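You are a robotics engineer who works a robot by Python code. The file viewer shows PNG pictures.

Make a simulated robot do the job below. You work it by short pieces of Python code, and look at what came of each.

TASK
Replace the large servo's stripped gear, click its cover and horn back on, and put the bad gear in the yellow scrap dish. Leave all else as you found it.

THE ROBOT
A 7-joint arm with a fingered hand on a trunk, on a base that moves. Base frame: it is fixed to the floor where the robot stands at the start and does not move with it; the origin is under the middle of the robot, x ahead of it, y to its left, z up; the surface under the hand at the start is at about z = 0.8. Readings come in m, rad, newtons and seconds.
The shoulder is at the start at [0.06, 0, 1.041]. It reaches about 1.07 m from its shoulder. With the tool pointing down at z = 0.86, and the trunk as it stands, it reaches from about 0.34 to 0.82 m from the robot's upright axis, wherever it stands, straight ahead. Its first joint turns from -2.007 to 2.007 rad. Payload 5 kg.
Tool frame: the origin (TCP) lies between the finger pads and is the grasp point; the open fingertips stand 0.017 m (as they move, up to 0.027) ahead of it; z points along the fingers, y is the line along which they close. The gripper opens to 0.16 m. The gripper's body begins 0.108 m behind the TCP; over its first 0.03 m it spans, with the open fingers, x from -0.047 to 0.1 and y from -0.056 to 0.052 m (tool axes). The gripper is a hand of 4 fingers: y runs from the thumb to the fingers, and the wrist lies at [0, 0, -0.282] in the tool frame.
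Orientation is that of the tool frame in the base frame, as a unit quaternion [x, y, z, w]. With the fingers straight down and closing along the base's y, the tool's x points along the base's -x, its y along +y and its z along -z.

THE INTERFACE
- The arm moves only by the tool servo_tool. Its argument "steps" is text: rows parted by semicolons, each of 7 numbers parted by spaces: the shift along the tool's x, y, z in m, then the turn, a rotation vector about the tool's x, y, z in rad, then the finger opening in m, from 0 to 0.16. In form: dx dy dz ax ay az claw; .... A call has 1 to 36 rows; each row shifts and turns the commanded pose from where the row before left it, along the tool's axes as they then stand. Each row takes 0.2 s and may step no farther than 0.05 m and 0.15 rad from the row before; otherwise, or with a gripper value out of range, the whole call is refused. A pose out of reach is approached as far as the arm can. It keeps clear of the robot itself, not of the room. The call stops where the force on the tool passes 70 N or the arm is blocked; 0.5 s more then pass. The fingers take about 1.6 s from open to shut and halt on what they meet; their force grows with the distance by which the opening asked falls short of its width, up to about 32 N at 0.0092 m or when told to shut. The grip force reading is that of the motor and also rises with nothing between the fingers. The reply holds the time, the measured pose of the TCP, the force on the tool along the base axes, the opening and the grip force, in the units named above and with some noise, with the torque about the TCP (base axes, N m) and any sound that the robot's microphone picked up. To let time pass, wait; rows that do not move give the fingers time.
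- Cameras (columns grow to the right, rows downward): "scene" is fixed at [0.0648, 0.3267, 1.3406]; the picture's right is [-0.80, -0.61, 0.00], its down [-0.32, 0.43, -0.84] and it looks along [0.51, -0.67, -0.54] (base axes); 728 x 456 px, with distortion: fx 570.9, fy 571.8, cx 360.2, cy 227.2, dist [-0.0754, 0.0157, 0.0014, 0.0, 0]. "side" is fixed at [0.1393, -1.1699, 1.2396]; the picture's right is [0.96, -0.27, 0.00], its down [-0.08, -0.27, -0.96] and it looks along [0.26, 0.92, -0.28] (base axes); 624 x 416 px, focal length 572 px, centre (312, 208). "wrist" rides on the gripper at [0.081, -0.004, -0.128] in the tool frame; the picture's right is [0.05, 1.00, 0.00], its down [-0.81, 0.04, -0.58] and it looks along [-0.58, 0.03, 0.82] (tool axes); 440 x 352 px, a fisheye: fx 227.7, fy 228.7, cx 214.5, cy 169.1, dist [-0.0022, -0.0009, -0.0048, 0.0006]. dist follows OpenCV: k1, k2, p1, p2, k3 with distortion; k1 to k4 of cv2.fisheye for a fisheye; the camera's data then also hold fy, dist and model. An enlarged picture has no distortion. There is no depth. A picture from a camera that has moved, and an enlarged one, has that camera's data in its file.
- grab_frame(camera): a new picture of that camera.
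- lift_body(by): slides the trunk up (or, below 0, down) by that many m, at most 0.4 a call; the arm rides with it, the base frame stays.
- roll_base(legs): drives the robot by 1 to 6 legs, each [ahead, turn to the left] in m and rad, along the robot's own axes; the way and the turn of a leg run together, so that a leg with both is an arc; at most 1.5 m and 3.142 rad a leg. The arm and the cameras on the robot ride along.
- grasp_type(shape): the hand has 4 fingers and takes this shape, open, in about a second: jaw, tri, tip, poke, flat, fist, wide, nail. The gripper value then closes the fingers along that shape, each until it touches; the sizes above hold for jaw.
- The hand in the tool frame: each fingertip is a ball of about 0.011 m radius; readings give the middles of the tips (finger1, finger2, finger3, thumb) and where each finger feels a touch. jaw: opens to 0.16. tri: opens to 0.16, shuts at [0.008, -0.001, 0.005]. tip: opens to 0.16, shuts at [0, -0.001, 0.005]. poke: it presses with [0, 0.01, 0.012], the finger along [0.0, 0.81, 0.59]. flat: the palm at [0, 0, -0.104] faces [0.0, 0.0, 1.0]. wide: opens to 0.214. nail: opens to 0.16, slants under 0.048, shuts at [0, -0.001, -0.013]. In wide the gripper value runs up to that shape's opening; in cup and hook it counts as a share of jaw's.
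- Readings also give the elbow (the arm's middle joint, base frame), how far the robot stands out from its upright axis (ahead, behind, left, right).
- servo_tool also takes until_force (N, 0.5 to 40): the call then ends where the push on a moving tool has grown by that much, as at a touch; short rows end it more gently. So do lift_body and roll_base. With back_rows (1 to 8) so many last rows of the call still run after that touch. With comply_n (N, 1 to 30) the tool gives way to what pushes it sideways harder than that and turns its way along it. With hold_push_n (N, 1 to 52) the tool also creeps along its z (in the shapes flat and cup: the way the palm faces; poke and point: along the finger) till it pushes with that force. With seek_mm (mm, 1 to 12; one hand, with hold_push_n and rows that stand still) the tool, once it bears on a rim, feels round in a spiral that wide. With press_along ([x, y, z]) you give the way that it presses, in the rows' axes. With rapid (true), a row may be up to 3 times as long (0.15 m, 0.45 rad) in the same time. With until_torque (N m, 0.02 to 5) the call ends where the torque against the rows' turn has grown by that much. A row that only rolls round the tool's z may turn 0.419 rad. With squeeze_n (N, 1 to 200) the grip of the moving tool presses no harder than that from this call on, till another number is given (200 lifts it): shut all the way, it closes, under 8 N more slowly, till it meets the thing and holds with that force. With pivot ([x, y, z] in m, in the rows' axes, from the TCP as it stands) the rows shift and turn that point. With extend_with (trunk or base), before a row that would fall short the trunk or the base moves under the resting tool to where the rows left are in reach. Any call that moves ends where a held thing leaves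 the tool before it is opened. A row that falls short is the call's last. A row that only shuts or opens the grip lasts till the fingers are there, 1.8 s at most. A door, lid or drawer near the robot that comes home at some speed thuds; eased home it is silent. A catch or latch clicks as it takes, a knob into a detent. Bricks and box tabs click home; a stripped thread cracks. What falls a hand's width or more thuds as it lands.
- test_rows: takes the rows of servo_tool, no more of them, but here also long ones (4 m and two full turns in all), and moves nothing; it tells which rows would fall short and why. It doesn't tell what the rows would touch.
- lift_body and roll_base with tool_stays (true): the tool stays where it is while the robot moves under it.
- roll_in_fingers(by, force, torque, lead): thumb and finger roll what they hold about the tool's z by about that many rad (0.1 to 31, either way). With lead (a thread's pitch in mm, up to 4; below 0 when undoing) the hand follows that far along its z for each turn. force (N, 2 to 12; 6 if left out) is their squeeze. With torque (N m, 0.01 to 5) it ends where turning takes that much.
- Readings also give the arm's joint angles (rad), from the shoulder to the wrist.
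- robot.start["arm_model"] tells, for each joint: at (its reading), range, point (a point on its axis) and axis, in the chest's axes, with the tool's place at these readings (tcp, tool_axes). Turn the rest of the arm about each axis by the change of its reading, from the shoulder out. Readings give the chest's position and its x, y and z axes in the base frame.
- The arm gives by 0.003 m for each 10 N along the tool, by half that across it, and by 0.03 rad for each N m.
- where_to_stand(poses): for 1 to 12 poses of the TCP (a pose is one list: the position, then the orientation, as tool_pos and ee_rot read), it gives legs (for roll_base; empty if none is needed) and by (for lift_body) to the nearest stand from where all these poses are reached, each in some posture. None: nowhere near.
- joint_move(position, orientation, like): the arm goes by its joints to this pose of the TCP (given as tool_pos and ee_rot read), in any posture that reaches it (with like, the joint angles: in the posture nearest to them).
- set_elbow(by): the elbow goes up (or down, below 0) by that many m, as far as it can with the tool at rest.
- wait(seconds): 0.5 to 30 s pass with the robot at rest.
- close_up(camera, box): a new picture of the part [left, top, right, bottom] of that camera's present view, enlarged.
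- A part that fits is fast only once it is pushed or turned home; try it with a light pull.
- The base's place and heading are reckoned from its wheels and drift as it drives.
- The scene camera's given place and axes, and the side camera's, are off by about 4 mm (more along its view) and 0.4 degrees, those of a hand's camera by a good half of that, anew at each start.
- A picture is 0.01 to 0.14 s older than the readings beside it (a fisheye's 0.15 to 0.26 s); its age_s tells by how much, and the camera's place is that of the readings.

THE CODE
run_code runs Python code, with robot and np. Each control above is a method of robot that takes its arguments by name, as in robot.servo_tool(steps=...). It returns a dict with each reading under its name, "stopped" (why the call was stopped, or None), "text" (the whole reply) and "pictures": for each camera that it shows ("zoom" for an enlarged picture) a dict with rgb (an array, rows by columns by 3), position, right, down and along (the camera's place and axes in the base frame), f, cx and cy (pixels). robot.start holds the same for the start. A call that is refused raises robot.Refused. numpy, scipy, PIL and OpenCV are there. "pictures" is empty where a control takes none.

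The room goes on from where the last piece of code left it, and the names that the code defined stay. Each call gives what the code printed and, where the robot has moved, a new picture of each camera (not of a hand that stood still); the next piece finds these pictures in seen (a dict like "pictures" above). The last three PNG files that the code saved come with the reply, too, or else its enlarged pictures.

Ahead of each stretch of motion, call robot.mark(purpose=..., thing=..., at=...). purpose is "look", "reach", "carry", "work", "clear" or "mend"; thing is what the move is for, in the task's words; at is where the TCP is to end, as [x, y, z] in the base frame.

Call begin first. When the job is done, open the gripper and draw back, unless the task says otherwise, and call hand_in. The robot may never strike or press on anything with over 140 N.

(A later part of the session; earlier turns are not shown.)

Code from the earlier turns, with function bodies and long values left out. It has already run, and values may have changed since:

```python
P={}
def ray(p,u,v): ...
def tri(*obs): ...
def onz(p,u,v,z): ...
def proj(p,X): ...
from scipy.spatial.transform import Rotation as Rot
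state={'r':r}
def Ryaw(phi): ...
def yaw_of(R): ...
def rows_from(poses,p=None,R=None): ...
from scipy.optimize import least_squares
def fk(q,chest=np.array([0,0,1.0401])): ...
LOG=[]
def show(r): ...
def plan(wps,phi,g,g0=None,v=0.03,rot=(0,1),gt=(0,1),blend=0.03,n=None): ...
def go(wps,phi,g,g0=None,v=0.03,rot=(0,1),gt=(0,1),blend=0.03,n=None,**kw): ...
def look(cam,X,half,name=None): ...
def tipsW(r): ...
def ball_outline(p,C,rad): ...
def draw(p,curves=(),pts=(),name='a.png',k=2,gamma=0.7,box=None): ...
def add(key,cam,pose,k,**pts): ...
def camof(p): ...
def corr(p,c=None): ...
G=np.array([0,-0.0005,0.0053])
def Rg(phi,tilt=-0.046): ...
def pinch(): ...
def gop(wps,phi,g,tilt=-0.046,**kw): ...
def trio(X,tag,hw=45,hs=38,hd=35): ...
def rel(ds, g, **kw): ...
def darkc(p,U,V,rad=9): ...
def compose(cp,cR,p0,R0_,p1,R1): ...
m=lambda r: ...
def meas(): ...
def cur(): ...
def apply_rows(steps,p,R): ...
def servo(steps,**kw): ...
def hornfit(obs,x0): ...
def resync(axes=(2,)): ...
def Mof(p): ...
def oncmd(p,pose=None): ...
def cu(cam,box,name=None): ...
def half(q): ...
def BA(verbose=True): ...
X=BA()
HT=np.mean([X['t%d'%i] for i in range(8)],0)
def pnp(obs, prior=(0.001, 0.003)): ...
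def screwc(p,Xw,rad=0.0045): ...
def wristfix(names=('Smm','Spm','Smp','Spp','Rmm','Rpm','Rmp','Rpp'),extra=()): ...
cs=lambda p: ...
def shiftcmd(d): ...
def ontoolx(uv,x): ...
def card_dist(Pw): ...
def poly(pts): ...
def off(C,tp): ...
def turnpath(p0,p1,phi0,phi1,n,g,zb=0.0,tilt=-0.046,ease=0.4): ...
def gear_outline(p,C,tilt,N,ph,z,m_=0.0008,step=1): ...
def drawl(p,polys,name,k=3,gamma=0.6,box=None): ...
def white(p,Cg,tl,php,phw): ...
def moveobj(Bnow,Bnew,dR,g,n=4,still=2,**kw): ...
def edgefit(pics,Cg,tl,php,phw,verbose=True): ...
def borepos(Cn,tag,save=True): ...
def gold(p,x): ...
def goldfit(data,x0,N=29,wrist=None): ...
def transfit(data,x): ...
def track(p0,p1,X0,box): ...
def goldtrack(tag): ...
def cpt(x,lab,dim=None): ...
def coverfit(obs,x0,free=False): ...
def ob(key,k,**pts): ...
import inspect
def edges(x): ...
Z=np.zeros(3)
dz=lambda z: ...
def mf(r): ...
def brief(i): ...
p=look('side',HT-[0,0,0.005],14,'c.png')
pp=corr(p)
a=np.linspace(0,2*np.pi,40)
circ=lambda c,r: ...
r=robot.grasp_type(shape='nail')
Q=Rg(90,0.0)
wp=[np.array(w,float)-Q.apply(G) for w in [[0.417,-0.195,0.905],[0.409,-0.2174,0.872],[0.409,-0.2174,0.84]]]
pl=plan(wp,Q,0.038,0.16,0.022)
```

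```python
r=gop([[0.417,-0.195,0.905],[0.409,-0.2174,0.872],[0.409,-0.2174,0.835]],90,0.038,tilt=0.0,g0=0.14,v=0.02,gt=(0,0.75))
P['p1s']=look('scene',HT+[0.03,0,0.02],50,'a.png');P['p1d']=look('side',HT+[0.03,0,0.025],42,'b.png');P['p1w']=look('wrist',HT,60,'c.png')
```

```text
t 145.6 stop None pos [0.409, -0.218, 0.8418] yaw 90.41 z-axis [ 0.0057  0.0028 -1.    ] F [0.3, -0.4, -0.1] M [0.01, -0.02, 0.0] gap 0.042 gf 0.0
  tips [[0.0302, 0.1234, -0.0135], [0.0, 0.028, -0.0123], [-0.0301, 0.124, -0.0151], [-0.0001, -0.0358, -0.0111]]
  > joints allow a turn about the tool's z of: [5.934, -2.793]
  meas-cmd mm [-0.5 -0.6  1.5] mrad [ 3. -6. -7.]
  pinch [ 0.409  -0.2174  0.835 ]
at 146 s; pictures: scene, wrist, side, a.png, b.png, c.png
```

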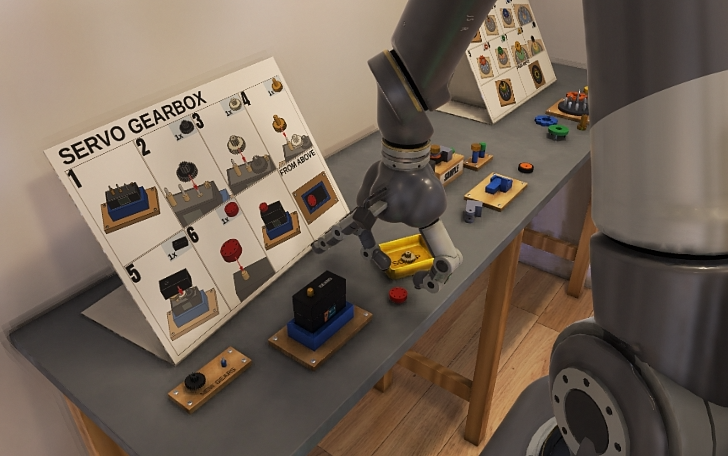

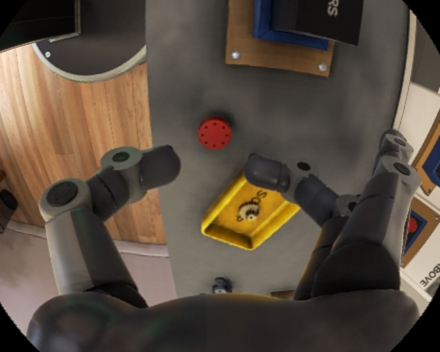

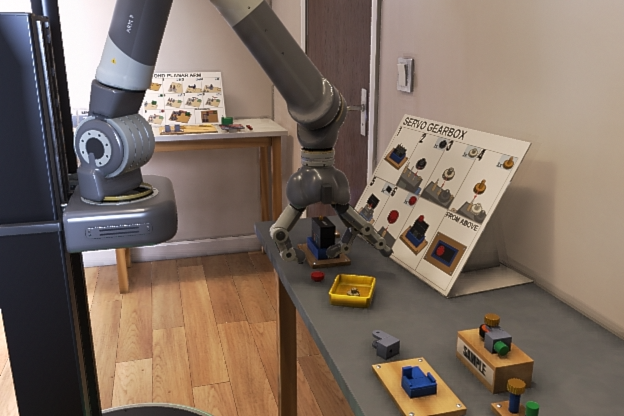

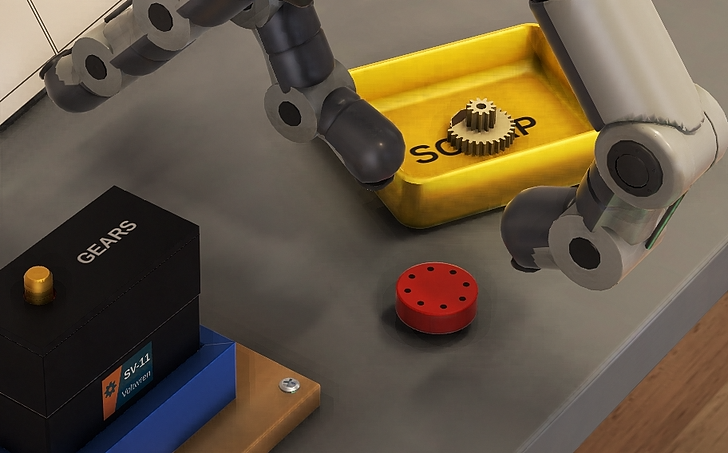

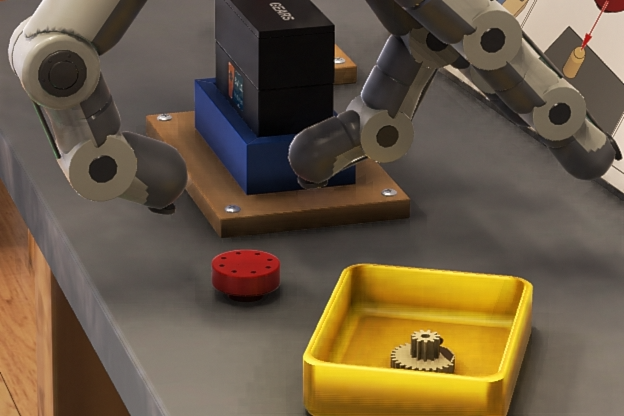

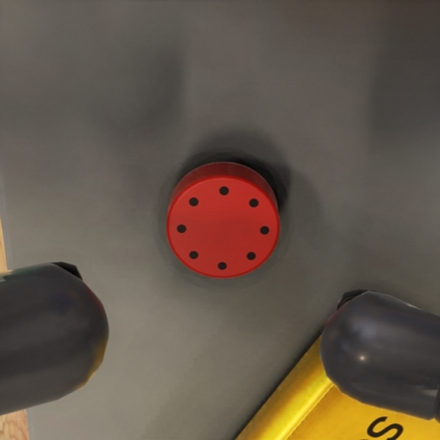

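```python
for i in range(0,62):
    l=LOG[i]
    if l['shape']=='tip':print(i,l['finger_gap'],l['gripper_force'],l['fingertips'][0],l['fingertips'][2])
```

```text
0 0.0414 0.0 [0.03, 0.1235, -0.015] [-0.0298, 0.1245, -0.0152]
1 0.0356 0.1 [0.03, 0.1235, -0.015] [-0.0298, 0.1245, -0.0152]
2 0.0312 0.0 [0.0303, 0.1244, -0.0139] [-0.0301, 0.1246, -0.0139]
3 0.0238 22.2 [0.0295, 0.1034, 0.0014] [-0.0302, 0.104, 0.0014]
4 0.0231 22.1 [0.03, 0.0938, 0.0048] [-0.03, 0.095, 0.0038]
5 0.0231 22.1 [0.03, 0.0938, 0.0048] [-0.03, 0.095, 0.0038]
6 0.0231 22.0 [0.03, 0.0938, 0.0048] [-0.03, 0.095, 0.0038]
7 0.0411 0.0 [0.0295, 0.1244, -0.0146] [-0.0301, 0.1246, -0.0143]
8 0.0593 0.0 [0.03, 0.1223, -0.0133] [-0.0299, 0.1212, -0.0109]
16 0.0544 0.1 [0.0295, 0.1251, -0.015] [-0.0301, 0.1238, -0.0138]
17 0.0134 0.0 [0.0295, 0.1251, -0.015] [-0.0301, 0.1238, -0.0138]
18 0.0048 7.2 [0.03, 0.1062, -0.0003] [-0.0301, 0.1082, -0.0017]
19 0.0048 7.2 [0.0305, 0.1033, 0.0005] [-0.0301, 0.1082, -0.0017]
20 0.0049 6.8 [0.0302, 0.1017, 0.0037] [-0.0301, 0.1062, -0.0002]
21 0.005 7.1 [0.0302, 0.1017, 0.0037] [-0.0301, 0.1062, -0.0002]
22 0.0202 0.0 [0.0303, 0.1179, -0.0091] [-0.0301, 0.1188, -0.0106]
23 0.0335 0.2 [0.03, 0.1248, -0.0147] [-0.0303, 0.1248, -0.0152]
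24 0.03 0.0 [0.03, 0.1248, -0.0147] [-0.0296, 0.1226, -0.0129]
25 0.0182 6.9 [0.0295, 0.1043, 0.0011] [-0.0294, 0.104, -0.0003]
26 0.0177 6.4 [0.0301, 0.0993, 0.0027] [-0.0297, 0.0945, 0.004]
27 0.0177 6.6 [0.0301, 0.0993, 0.0027] [-0.0297, 0.0945, 0.004]
28 0.0177 6.7 [0.0301, 0.0993, 0.0027] [-0.0297, 0.0945, 0.004]
29 0.0289 0.1 [0.03, 0.1246, -0.0143] [-0.0292, 0.1233, -0.0136]
30 0.0289 0.0 [0.0301, 0.1245, -0.0146] [-0.0294, 0.1234, -0.0153]
31 0.0289 0.0 [0.0301, 0.1245, -0.0146] [-0.0294, 0.1234, -0.0153]
32 0.0289 0.1 [0.0301, 0.1245, -0.0146] [-0.0294, 0.1234, -0.0153]
33 0.0255 0.0 [0.0294, 0.1225, -0.0129] [-0.0294, 0.1234, -0.0153]
34 0.0215 6.4 [0.0297, 0.1067, -0.0009] [-0.0305, 0.102, 0.0018]
35 0.0177 5.1 [0.0305, 0.1061, 0.0] [-0.0294, 0.0976, 0.0032]
36 0.0118 1.5 [0.0305, 0.1108, -0.0045] [-0.0294, 0.1025, 0.0014]
37 0.0302 0.0 [0.0301, 0.1243, -0.0143] [-0.0295, 0.125, -0.0155]
38 0.027 0.1 [0.0301, 0.1243, -0.0143] [-0.0295, 0.1229, -0.0132]
39 0.0232 6.8 [0.0302, 0.1067, -0.0014] [-0.0296, 0.1039, 0.0008]
40 0.021 3.5 [0.0302, 0.1095, -0.0034] [-0.0303, 0.1093, -0.004]
41 0.0202 2.4 [0.0297, 0.0977, 0.0031] [-0.0301, 0.097, 0.0031]
42 0.0187 3.5 [0.0304, 0.1077, -0.0031] [-0.0297, 0.1095, -0.0029]
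43 0.0187 3.0 [0.0302, 0.1091, -0.0031] [-0.0299, 0.11, -0.0035]
44 0.0187 2.6 [0.0302, 0.1091, -0.0031] [-0.0299, 0.11, -0.0035]
45 0.0187 3.6 [0.0302, 0.1091, -0.0031] [-0.0299, 0.11, -0.0035]
46 0.0187 3.3 [0.0302, 0.1091, -0.0031] [-0.0299, 0.11, -0.0035]
47 0.0187 2.9 [0.0302, 0.1091, -0.0031] [-0.0299, 0.11, -0.0035]
48 0.0309 0.0 [0.0301, 0.1213, -0.0107] [-0.0296, 0.1229, -0.0134]
49 0.018 0.0 [0.0302, 0.1223, -0.0129] [-0.0292, 0.1243, -0.0134]
50 0.0138 0.1 [0.0308, 0.1253, -0.0153] [-0.0292, 0.1243, -0.0134]
51 0.0114 6.1 [0.0294, 0.1047, 0.0001] [-0.0299, 0.0971, 0.0038]
52 0.0105 5.8 [0.0299, 0.0987, 0.0039] [-0.0306, 0.1035, 0.0016]
53 0.0105 6.5 [0.0298, 0.0983, 0.0043] [-0.0306, 0.1035, 0.0016]
54 0.0105 5.9 [0.0298, 0.0983, 0.0043] [-0.0306, 0.1035, 0.0016]
55 0.0105 5.8 [0.0298, 0.0983, 0.0043] [-0.0306, 0.1035, 0.0016]
56 0.0084 6.2 [0.03, 0.0945, 0.005] [-0.0306, 0.1035, 0.0016]
57 0.0203 0.0 [0.03, 0.1165, -0.0083] [-0.0295, 0.1217, -0.012]
58 0.0579 0.0 [0.0304, 0.1177, -0.0084] [-0.0309, 0.1245, -0.0154]
at 146 s; pictures: none, as the robot has not moved
```

```python
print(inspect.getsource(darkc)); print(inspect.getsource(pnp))
p=P['p1w'];ex=[]
for i in range(8):
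    u,v=proj(corr(p),X['t%d'%i]);c=darkc(p,u,v,12);ex.append((p,X['t%d'%i],c));print(i,np.round([u,v],1),np.round(c,1))
e,tp=wristfix(names=('Smm','Spm'),extra=ex)
p_,R_=cur();tcp=p_+(tp-pinch())
tips=np.array(state['r']['fingertips']);W=tcp+R_.apply(tips);print(W.round(4))
for k,n in (('p1s','a.png'),('p1d','b.png')):
    pp=corr(P[k]);cs=[]
    for w in W+[0,0,0.0015]:
        cs.append([proj(pp,w+0.011*(np.cos(t)*pp['right']+np.sin(t)*pp['down'])) for t in np.linspace(0,6.28,40)])
    draw(pp,cs,name=n,gamma=0.6)
```

```text
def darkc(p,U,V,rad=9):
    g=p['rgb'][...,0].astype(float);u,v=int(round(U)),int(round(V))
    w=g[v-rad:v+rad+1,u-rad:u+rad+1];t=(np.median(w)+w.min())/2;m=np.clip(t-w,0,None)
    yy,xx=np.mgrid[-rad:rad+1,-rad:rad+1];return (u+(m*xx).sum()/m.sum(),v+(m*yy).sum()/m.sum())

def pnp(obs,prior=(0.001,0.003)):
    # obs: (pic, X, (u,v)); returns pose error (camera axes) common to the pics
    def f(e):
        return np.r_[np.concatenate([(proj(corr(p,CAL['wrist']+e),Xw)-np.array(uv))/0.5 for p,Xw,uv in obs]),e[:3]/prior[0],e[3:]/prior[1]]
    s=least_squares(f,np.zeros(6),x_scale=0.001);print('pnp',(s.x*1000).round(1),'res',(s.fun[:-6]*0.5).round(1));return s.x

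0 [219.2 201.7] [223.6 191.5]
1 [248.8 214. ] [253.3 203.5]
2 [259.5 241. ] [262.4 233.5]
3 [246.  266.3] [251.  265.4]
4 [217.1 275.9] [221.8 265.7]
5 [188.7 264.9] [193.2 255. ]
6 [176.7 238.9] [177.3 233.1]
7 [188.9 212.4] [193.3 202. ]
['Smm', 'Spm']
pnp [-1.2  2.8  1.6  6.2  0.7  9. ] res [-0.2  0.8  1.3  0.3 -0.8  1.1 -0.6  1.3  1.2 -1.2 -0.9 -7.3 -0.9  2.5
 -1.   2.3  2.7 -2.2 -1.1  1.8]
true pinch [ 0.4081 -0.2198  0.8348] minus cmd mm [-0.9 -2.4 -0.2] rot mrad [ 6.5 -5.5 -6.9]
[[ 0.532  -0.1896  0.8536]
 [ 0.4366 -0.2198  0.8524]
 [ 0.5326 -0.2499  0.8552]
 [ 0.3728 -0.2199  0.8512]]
at 146 s; pictures: a.png, b.png
```

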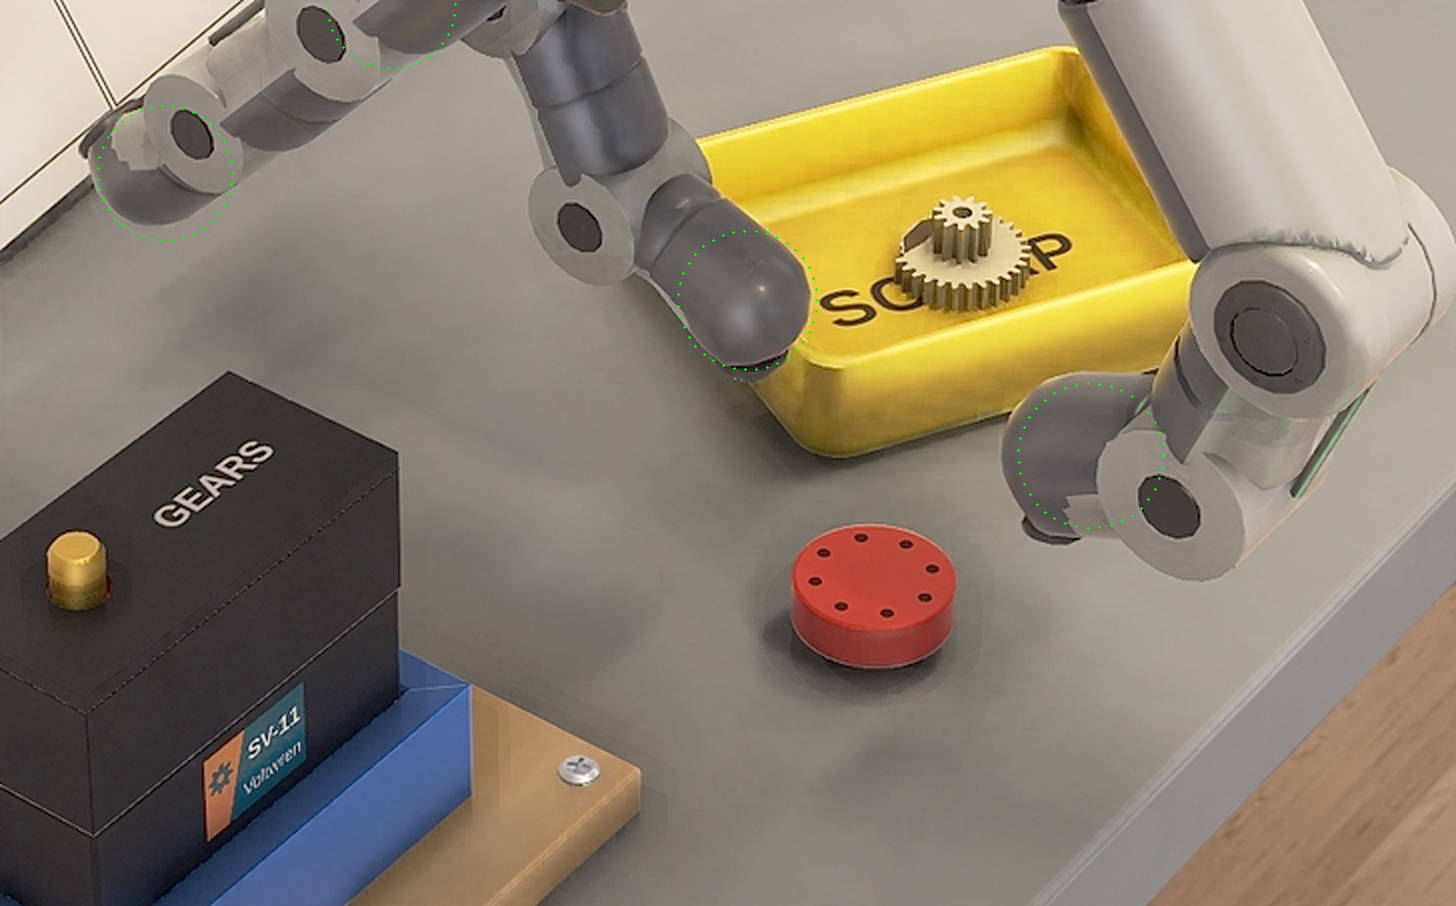

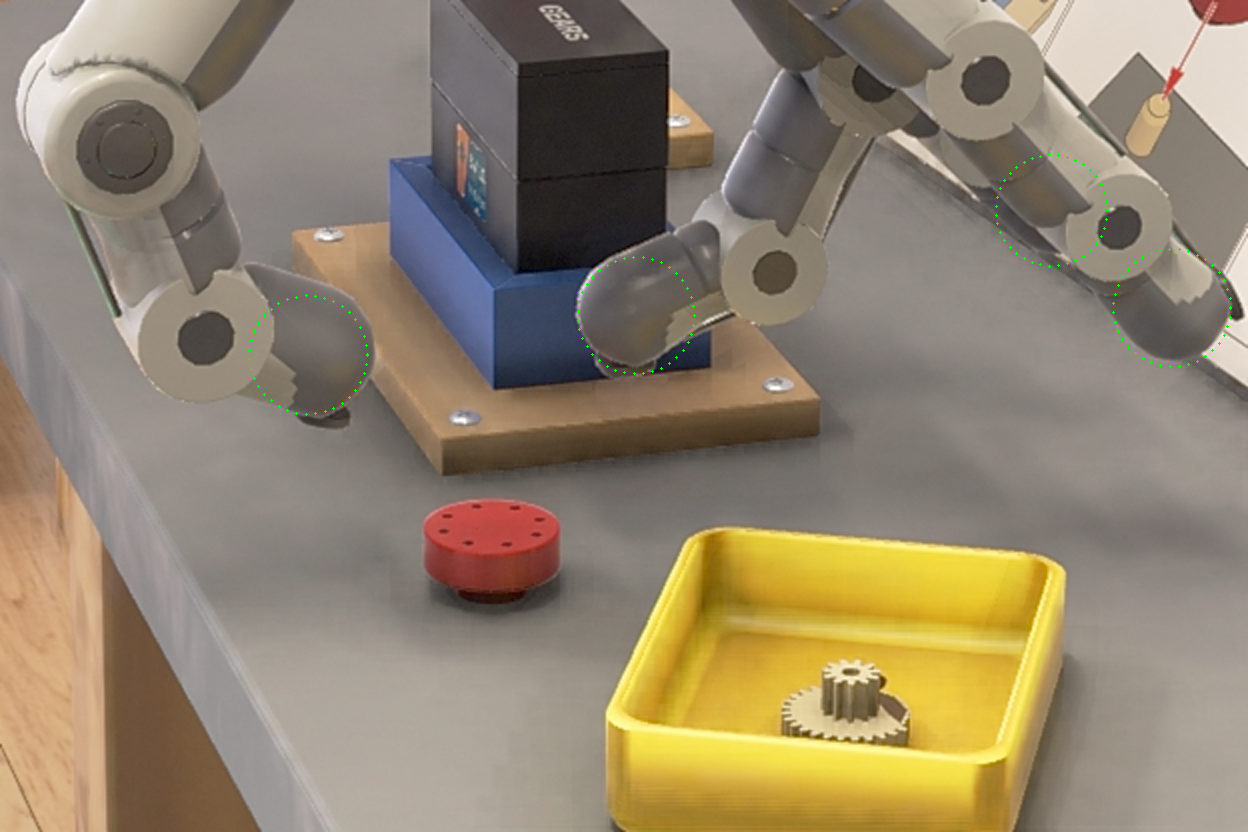

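```python
pp=corr(P['p1s']);print('dish',[onz(pp,*half(q),0.822) for q in [(810,355),(1070,48)]], [onz(corr(P['p1d']),*half(q),0.822) for q in [(700,530),(1060,560),(1005,760),(612,725)]])
robot.mark(purpose='reach',thing='servo horn',at=[0.411,-0.2174,0.802])
ds=[[0.0008,0.0004,-0.004],[0.0008,0.0004,-0.005],[0.0005,0.0002,-0.005],[0,0,-0.005],[0,0,-0.005],[0,0,-0.005],[0,0,-0.004],[0,0,-0.003],[0,0,-0.002],[0,0,-0.0015],[0,0,-0.001],[0,0,-0.001],[0,0,-0.001],[0,0,-0.001],[0,0,0],[0,0,0]]
r=rel([np.array(d,float) for d in ds],0.033,until_force=2.5)
P['p2s']=look('scene',HT,24,'a.png');P['p2d']=look('side',HT,20,'b.png');P['p2w']=look('wrist',HT,55,'c.png')
```

```text
dish [array([ 0.4441, -0.2496,  0.822 ]), array([ 0.4593, -0.3545,  0.822 ])] [array([ 0.4401, -0.2496,  0.822 ]), array([ 0.4994, -0.2804,  0.822 ]), array([ 0.4596, -0.3566,  0.822 ]), array([ 0.3997, -0.3258,  0.822 ])]
t 149.0 stop None pos [0.4129, -0.2161, 0.8006] yaw 90.41 z-axis [ 0.0042  0.0014 -1.    ] F [0.1, -0.5, 1.2] M [-0.01, 0.02, 0.0] gap 0.0321 gf 0.1
  tips [[0.0301, 0.1219, -0.0126], [0.0005, 0.0256, -0.0119], [-0.0297, 0.1249, -0.0152], [-0.0003, -0.0284, -0.0138]]
  > mean force: [-0.46, 0.3, 1.51]
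  > touch: [-, -, -, [-0.0004, -0.0288, -0.0013]]
  > joints allow a turn about the tool's z of: [5.76, -2.967]
  meas-cmd mm [1.3 0.3 3.8] mrad [ 1. -4. -7.]
  pinch [ 0.4111 -0.2164  0.7915]
at 149 s; pictures: scene, wrist, side, a.png, b.png, c.png
```

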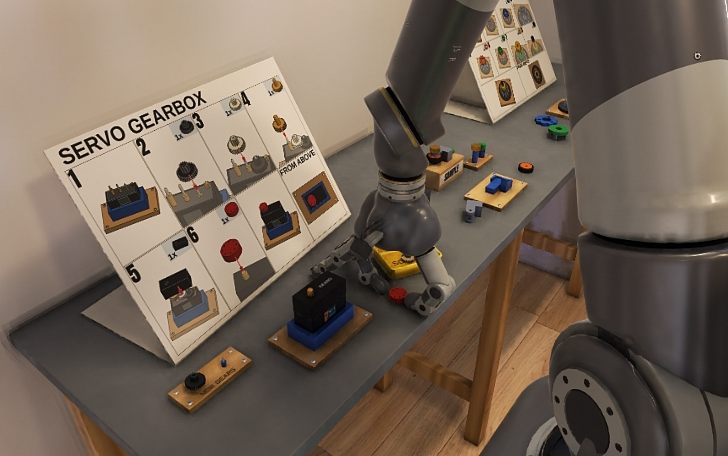

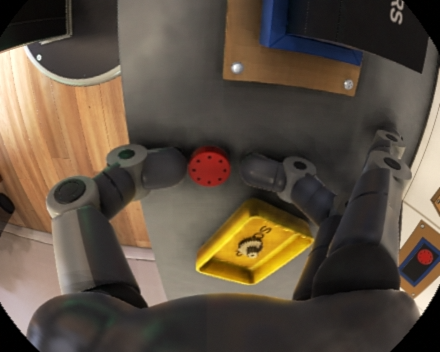

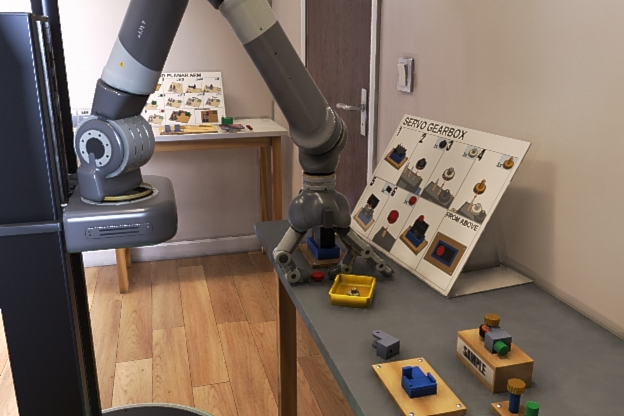

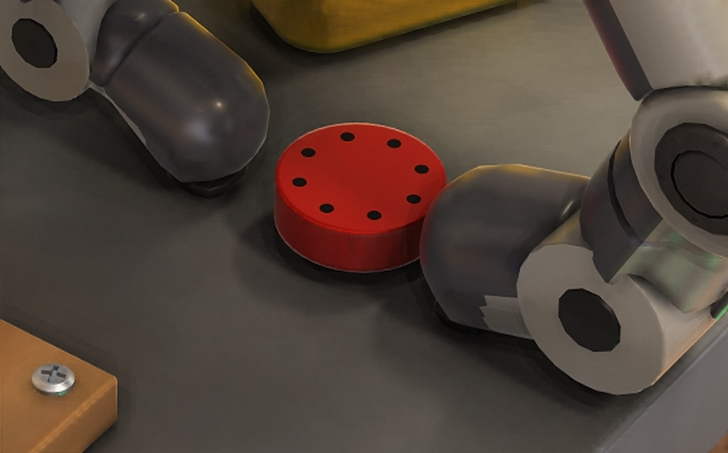

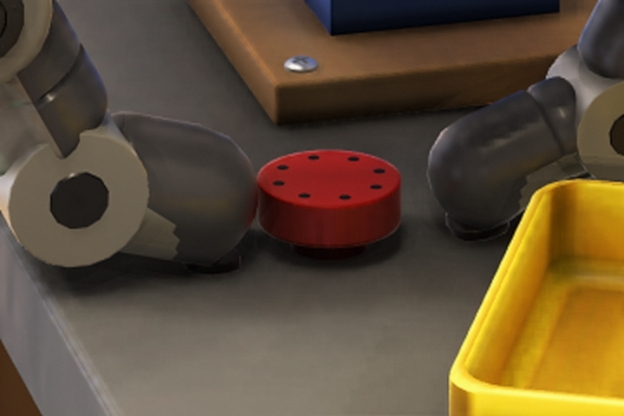

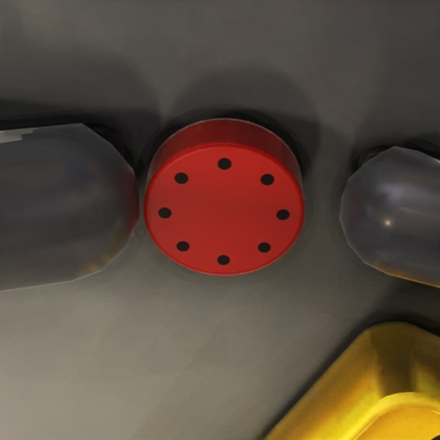

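```python
robot.mark(purpose='reach',thing='servo horn',at=[0.4105,-0.2165,0.801])
r=rel([np.array([-0.0008,0,0.0002]),np.array([-0.0008,0,0.0002]),Z,Z,Z],[0.033,0.033,0.0,0.0,0.0],squeeze_n=8)
P['p3s']=look('scene',HT,24,'a.png');P['p3d']=look('side',HT,20,'b.png');P['p3w']=look('wrist',HT,55,'c.png')
```

```text
t 151.2 stop None pos [0.412, -0.2167, 0.8022] yaw 90.16 z-axis [ 0.0184  0.0014 -0.9998] F [2.0, -0.5, 6.5] M [0.01, -0.69, 0.01] gap 0.0212 gf 7.7
  tips [[0.0297, 0.1112, -0.004], [0.0001, 0.0196, -0.0118], [-0.0299, 0.1103, -0.0041], [-0.0001, -0.0239, -0.0136]]
  > mean force: [1.18, -0.07, 3.54]
  > touch: [[0.0295, 0.1108, 0.0047], [0.0005, 0.0122, -0.0119], [-0.0294, 0.1103, 0.0045], [-0.0025, -0.0138, -0.0143]]
  > joints allow a turn about the tool's z of: [5.76, -2.967]
  meas-cmd mm [ 2.  -0.3  5. ] mrad [  1. -18.  -3.]
  pinch [ 0.4095 -0.2164  0.7919]
at 151 s; pictures: scene, wrist, side, a.png, b.png, c.png
```

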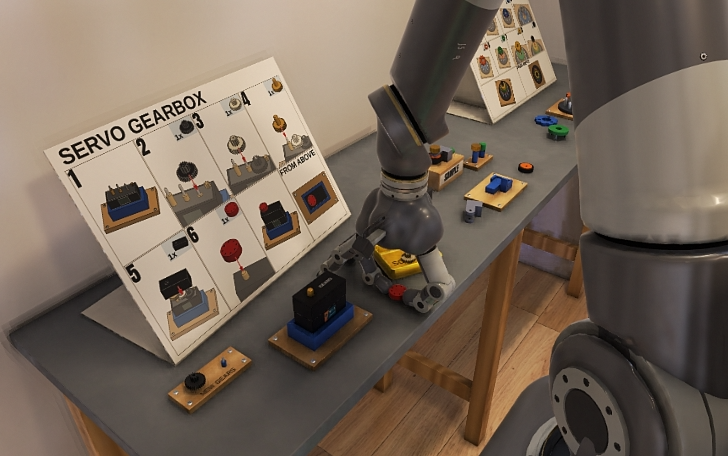

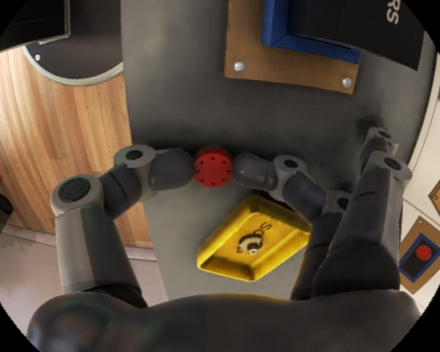

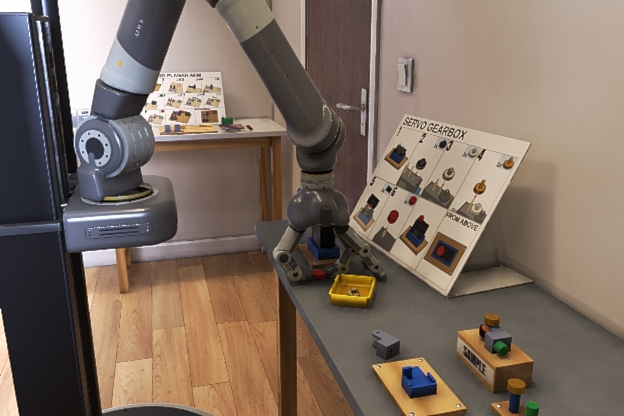

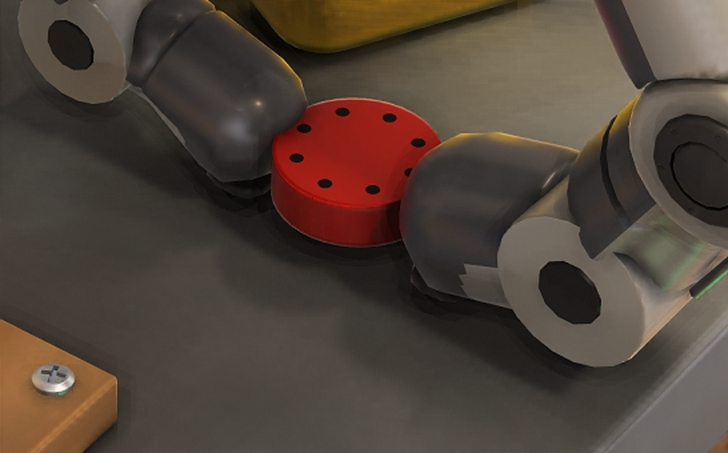

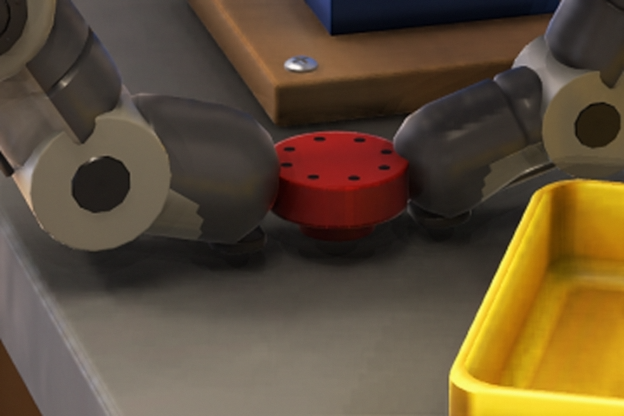

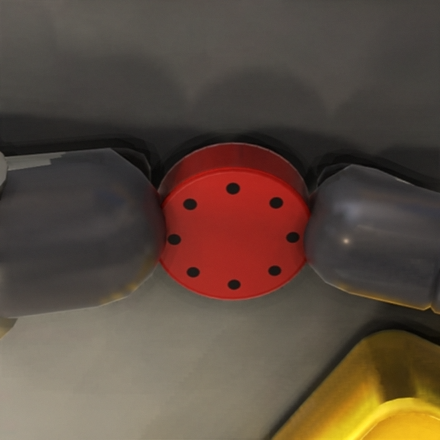

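```python
robot.mark(purpose='carry',thing='servo horn',at=[0.4555,-0.0815,0.89])
r=rel([dz(0.005),dz(0.008),dz(0.008),dz(0.008),dz(0.005),Z,Z],0.0,squeeze_n=10)
Hn=cur()[0]+[-0.001,0,0.016]
P['p4s']=look('scene',Hn,20,'a.png');P['p4d']=look('side',Hn,14,'b.png');P['p4w']=look('wrist',Hn,40,'c.png')
for k,n in (('p4s','a.png'),('p4d','b.png'),('p4w','c.png')):draw(corr(P[k]),name=n,gamma=0.6)
```

```text
t 152.7 stop None pos [0.4101, -0.2158, 0.8336] yaw 90.32 z-axis [ 0.      0.0028 -1.    ] F [-0.2, -0.1, 0.4] M [0.0, -0.01, 0.0] gap 0.0204 gf 9.6
  tips [[0.0303, 0.0952, 0.0038], [0.0001, 0.0196, -0.0118], [-0.0295, 0.0949, 0.0042], [-0.0001, -0.0239, -0.0136]]
  > mean force: [0.23, 0.16, 0.1]
  > touch: [-, [0.0002, 0.0118, -0.0122], -, [-0.0008, -0.0135, -0.0143]]
  > joints allow a turn about the tool's z of: [5.934, -2.967]
  meas-cmd mm [0.1 0.6 2.4] mrad [ 3. -0. -6.]
  pinch [ 0.4095 -0.2164  0.8259]
at 153 s; pictures: scene, wrist, side, a.png, b.png, c.png
```

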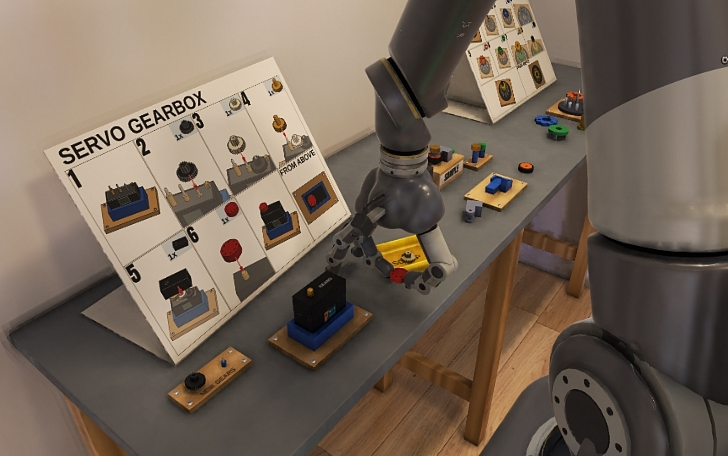

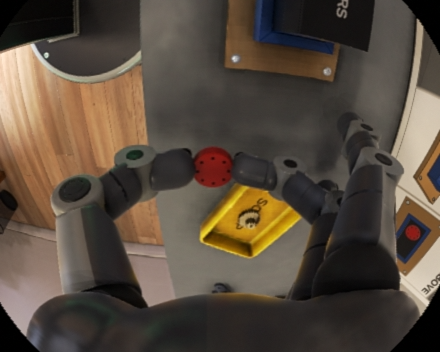

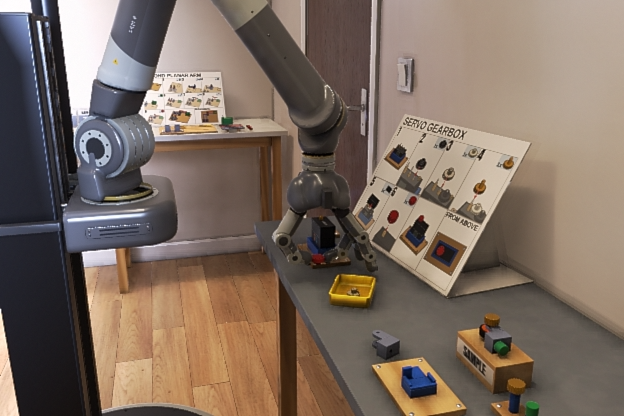

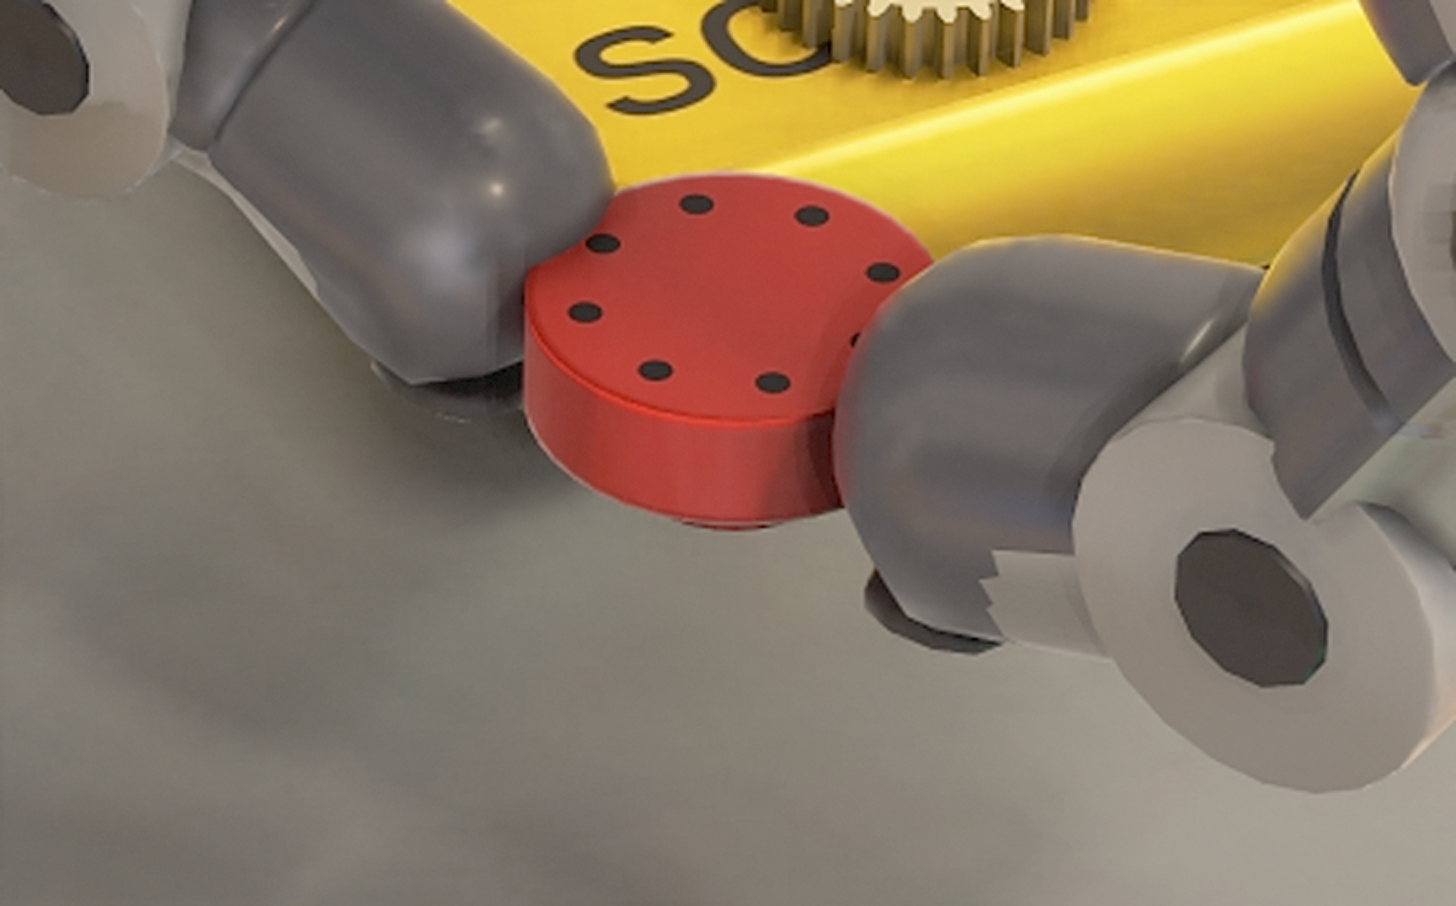

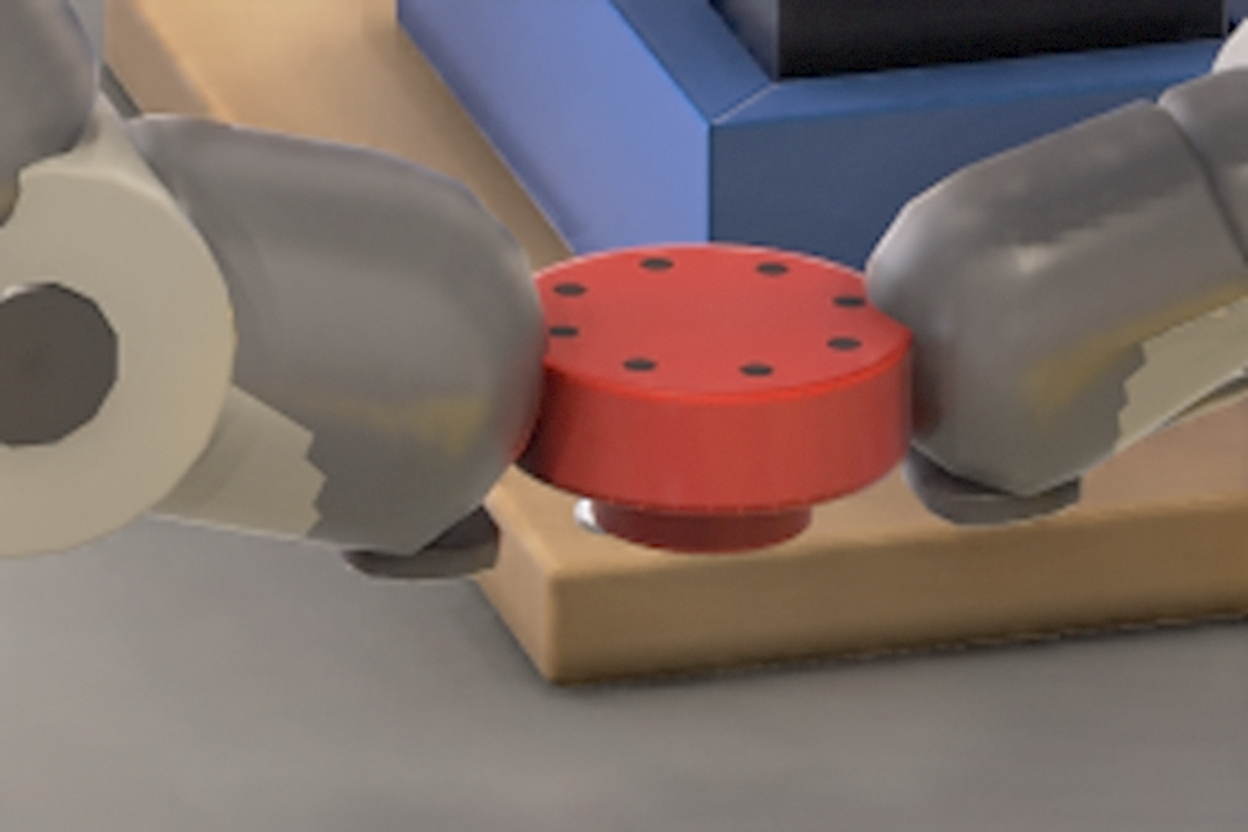

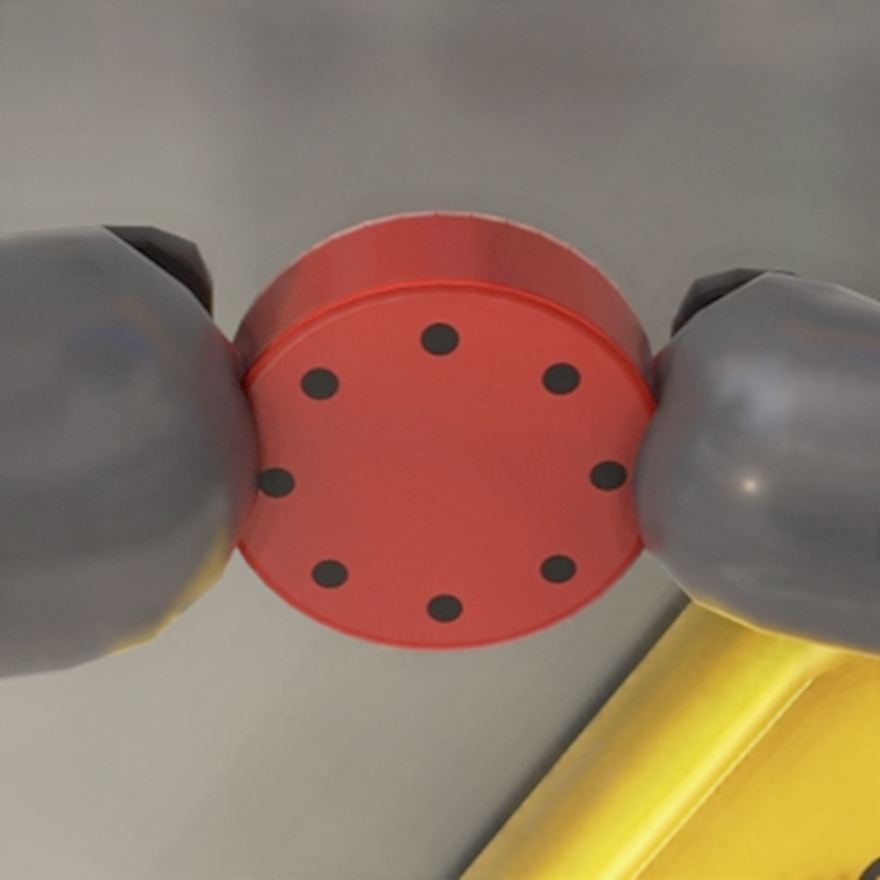

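```python
ang=np.radians(90-45*np.arange(8));LH=0.0096*np.c_[np.cos(ang),np.sin(ang),0*ang]
def hfit(obs,x0):
    def f(x):
        W=x[:3]+Rot.from_rotvec(x[3:]).apply(LH)
        return np.concatenate([proj(p,W[i])-np.array(uv) for p,i,uv in obs])
    s=least_squares(f,x0,x_scale=[.001]*3+[.1]*3,loss='soft_l1');print('horn',s.x.round(4),'rms',np.sqrt((s.fun**2).mean()).round(2));return s.x
def hobs(key,pts,rad=12):
    p=corr(P[key]) if isinstance(key,str) else key
    return [(p,i,darkc(p,*half(q),rad)) for i,q in pts.items()]
obs=hobs('p4s',{0:(655,370),1:(585,312),3:(696,204),4:(812,215),5:(883,272),7:(772,382)},11)+hobs('p4d',{0:(656,264),1:(772,268),3:(843,343),4:(757,370),5:(639,365),7:(569,289)},10)
xh=hfit(obs,np.r_[Hn,0,0,0])
p_,R_=cur();print('in tool frame (cmd)',R_.inv().apply(xh[:3]-p_).round(4),'axis',Rot.from_rotvec(xh[3:]).apply([0,0,1]).round(4))
# shaft top
S=np.array([0.4545,-0.0825,0.8834])
P['sh_s']=look('scene',S,14,'a.png');P['sh_d']=look('side',S,10,'b.png')
for k,n in (('sh_s','a.png'),('sh_d','b.png')):
    pp=corr(P[k]);draw(pp,[[proj(pp,S+[rr*np.cos(t),rr*np.sin(t),z]) for t in np.linspace(0,6.28,40)] for rr,z in ((0.003,0),(0.004,-0.0015),(0.004,-0.0075))],name=n,gamma=0.6)
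```

```text
horn [ 0.4092 -0.218   0.8484  0.0031  0.0181  0.0574] rms 0.48
in tool frame (cmd) [-0.0016 -0.0008 -0.0172] axis [ 0.0182 -0.0026  0.9998]
at 153 s; pictures: a.png, b.png
```

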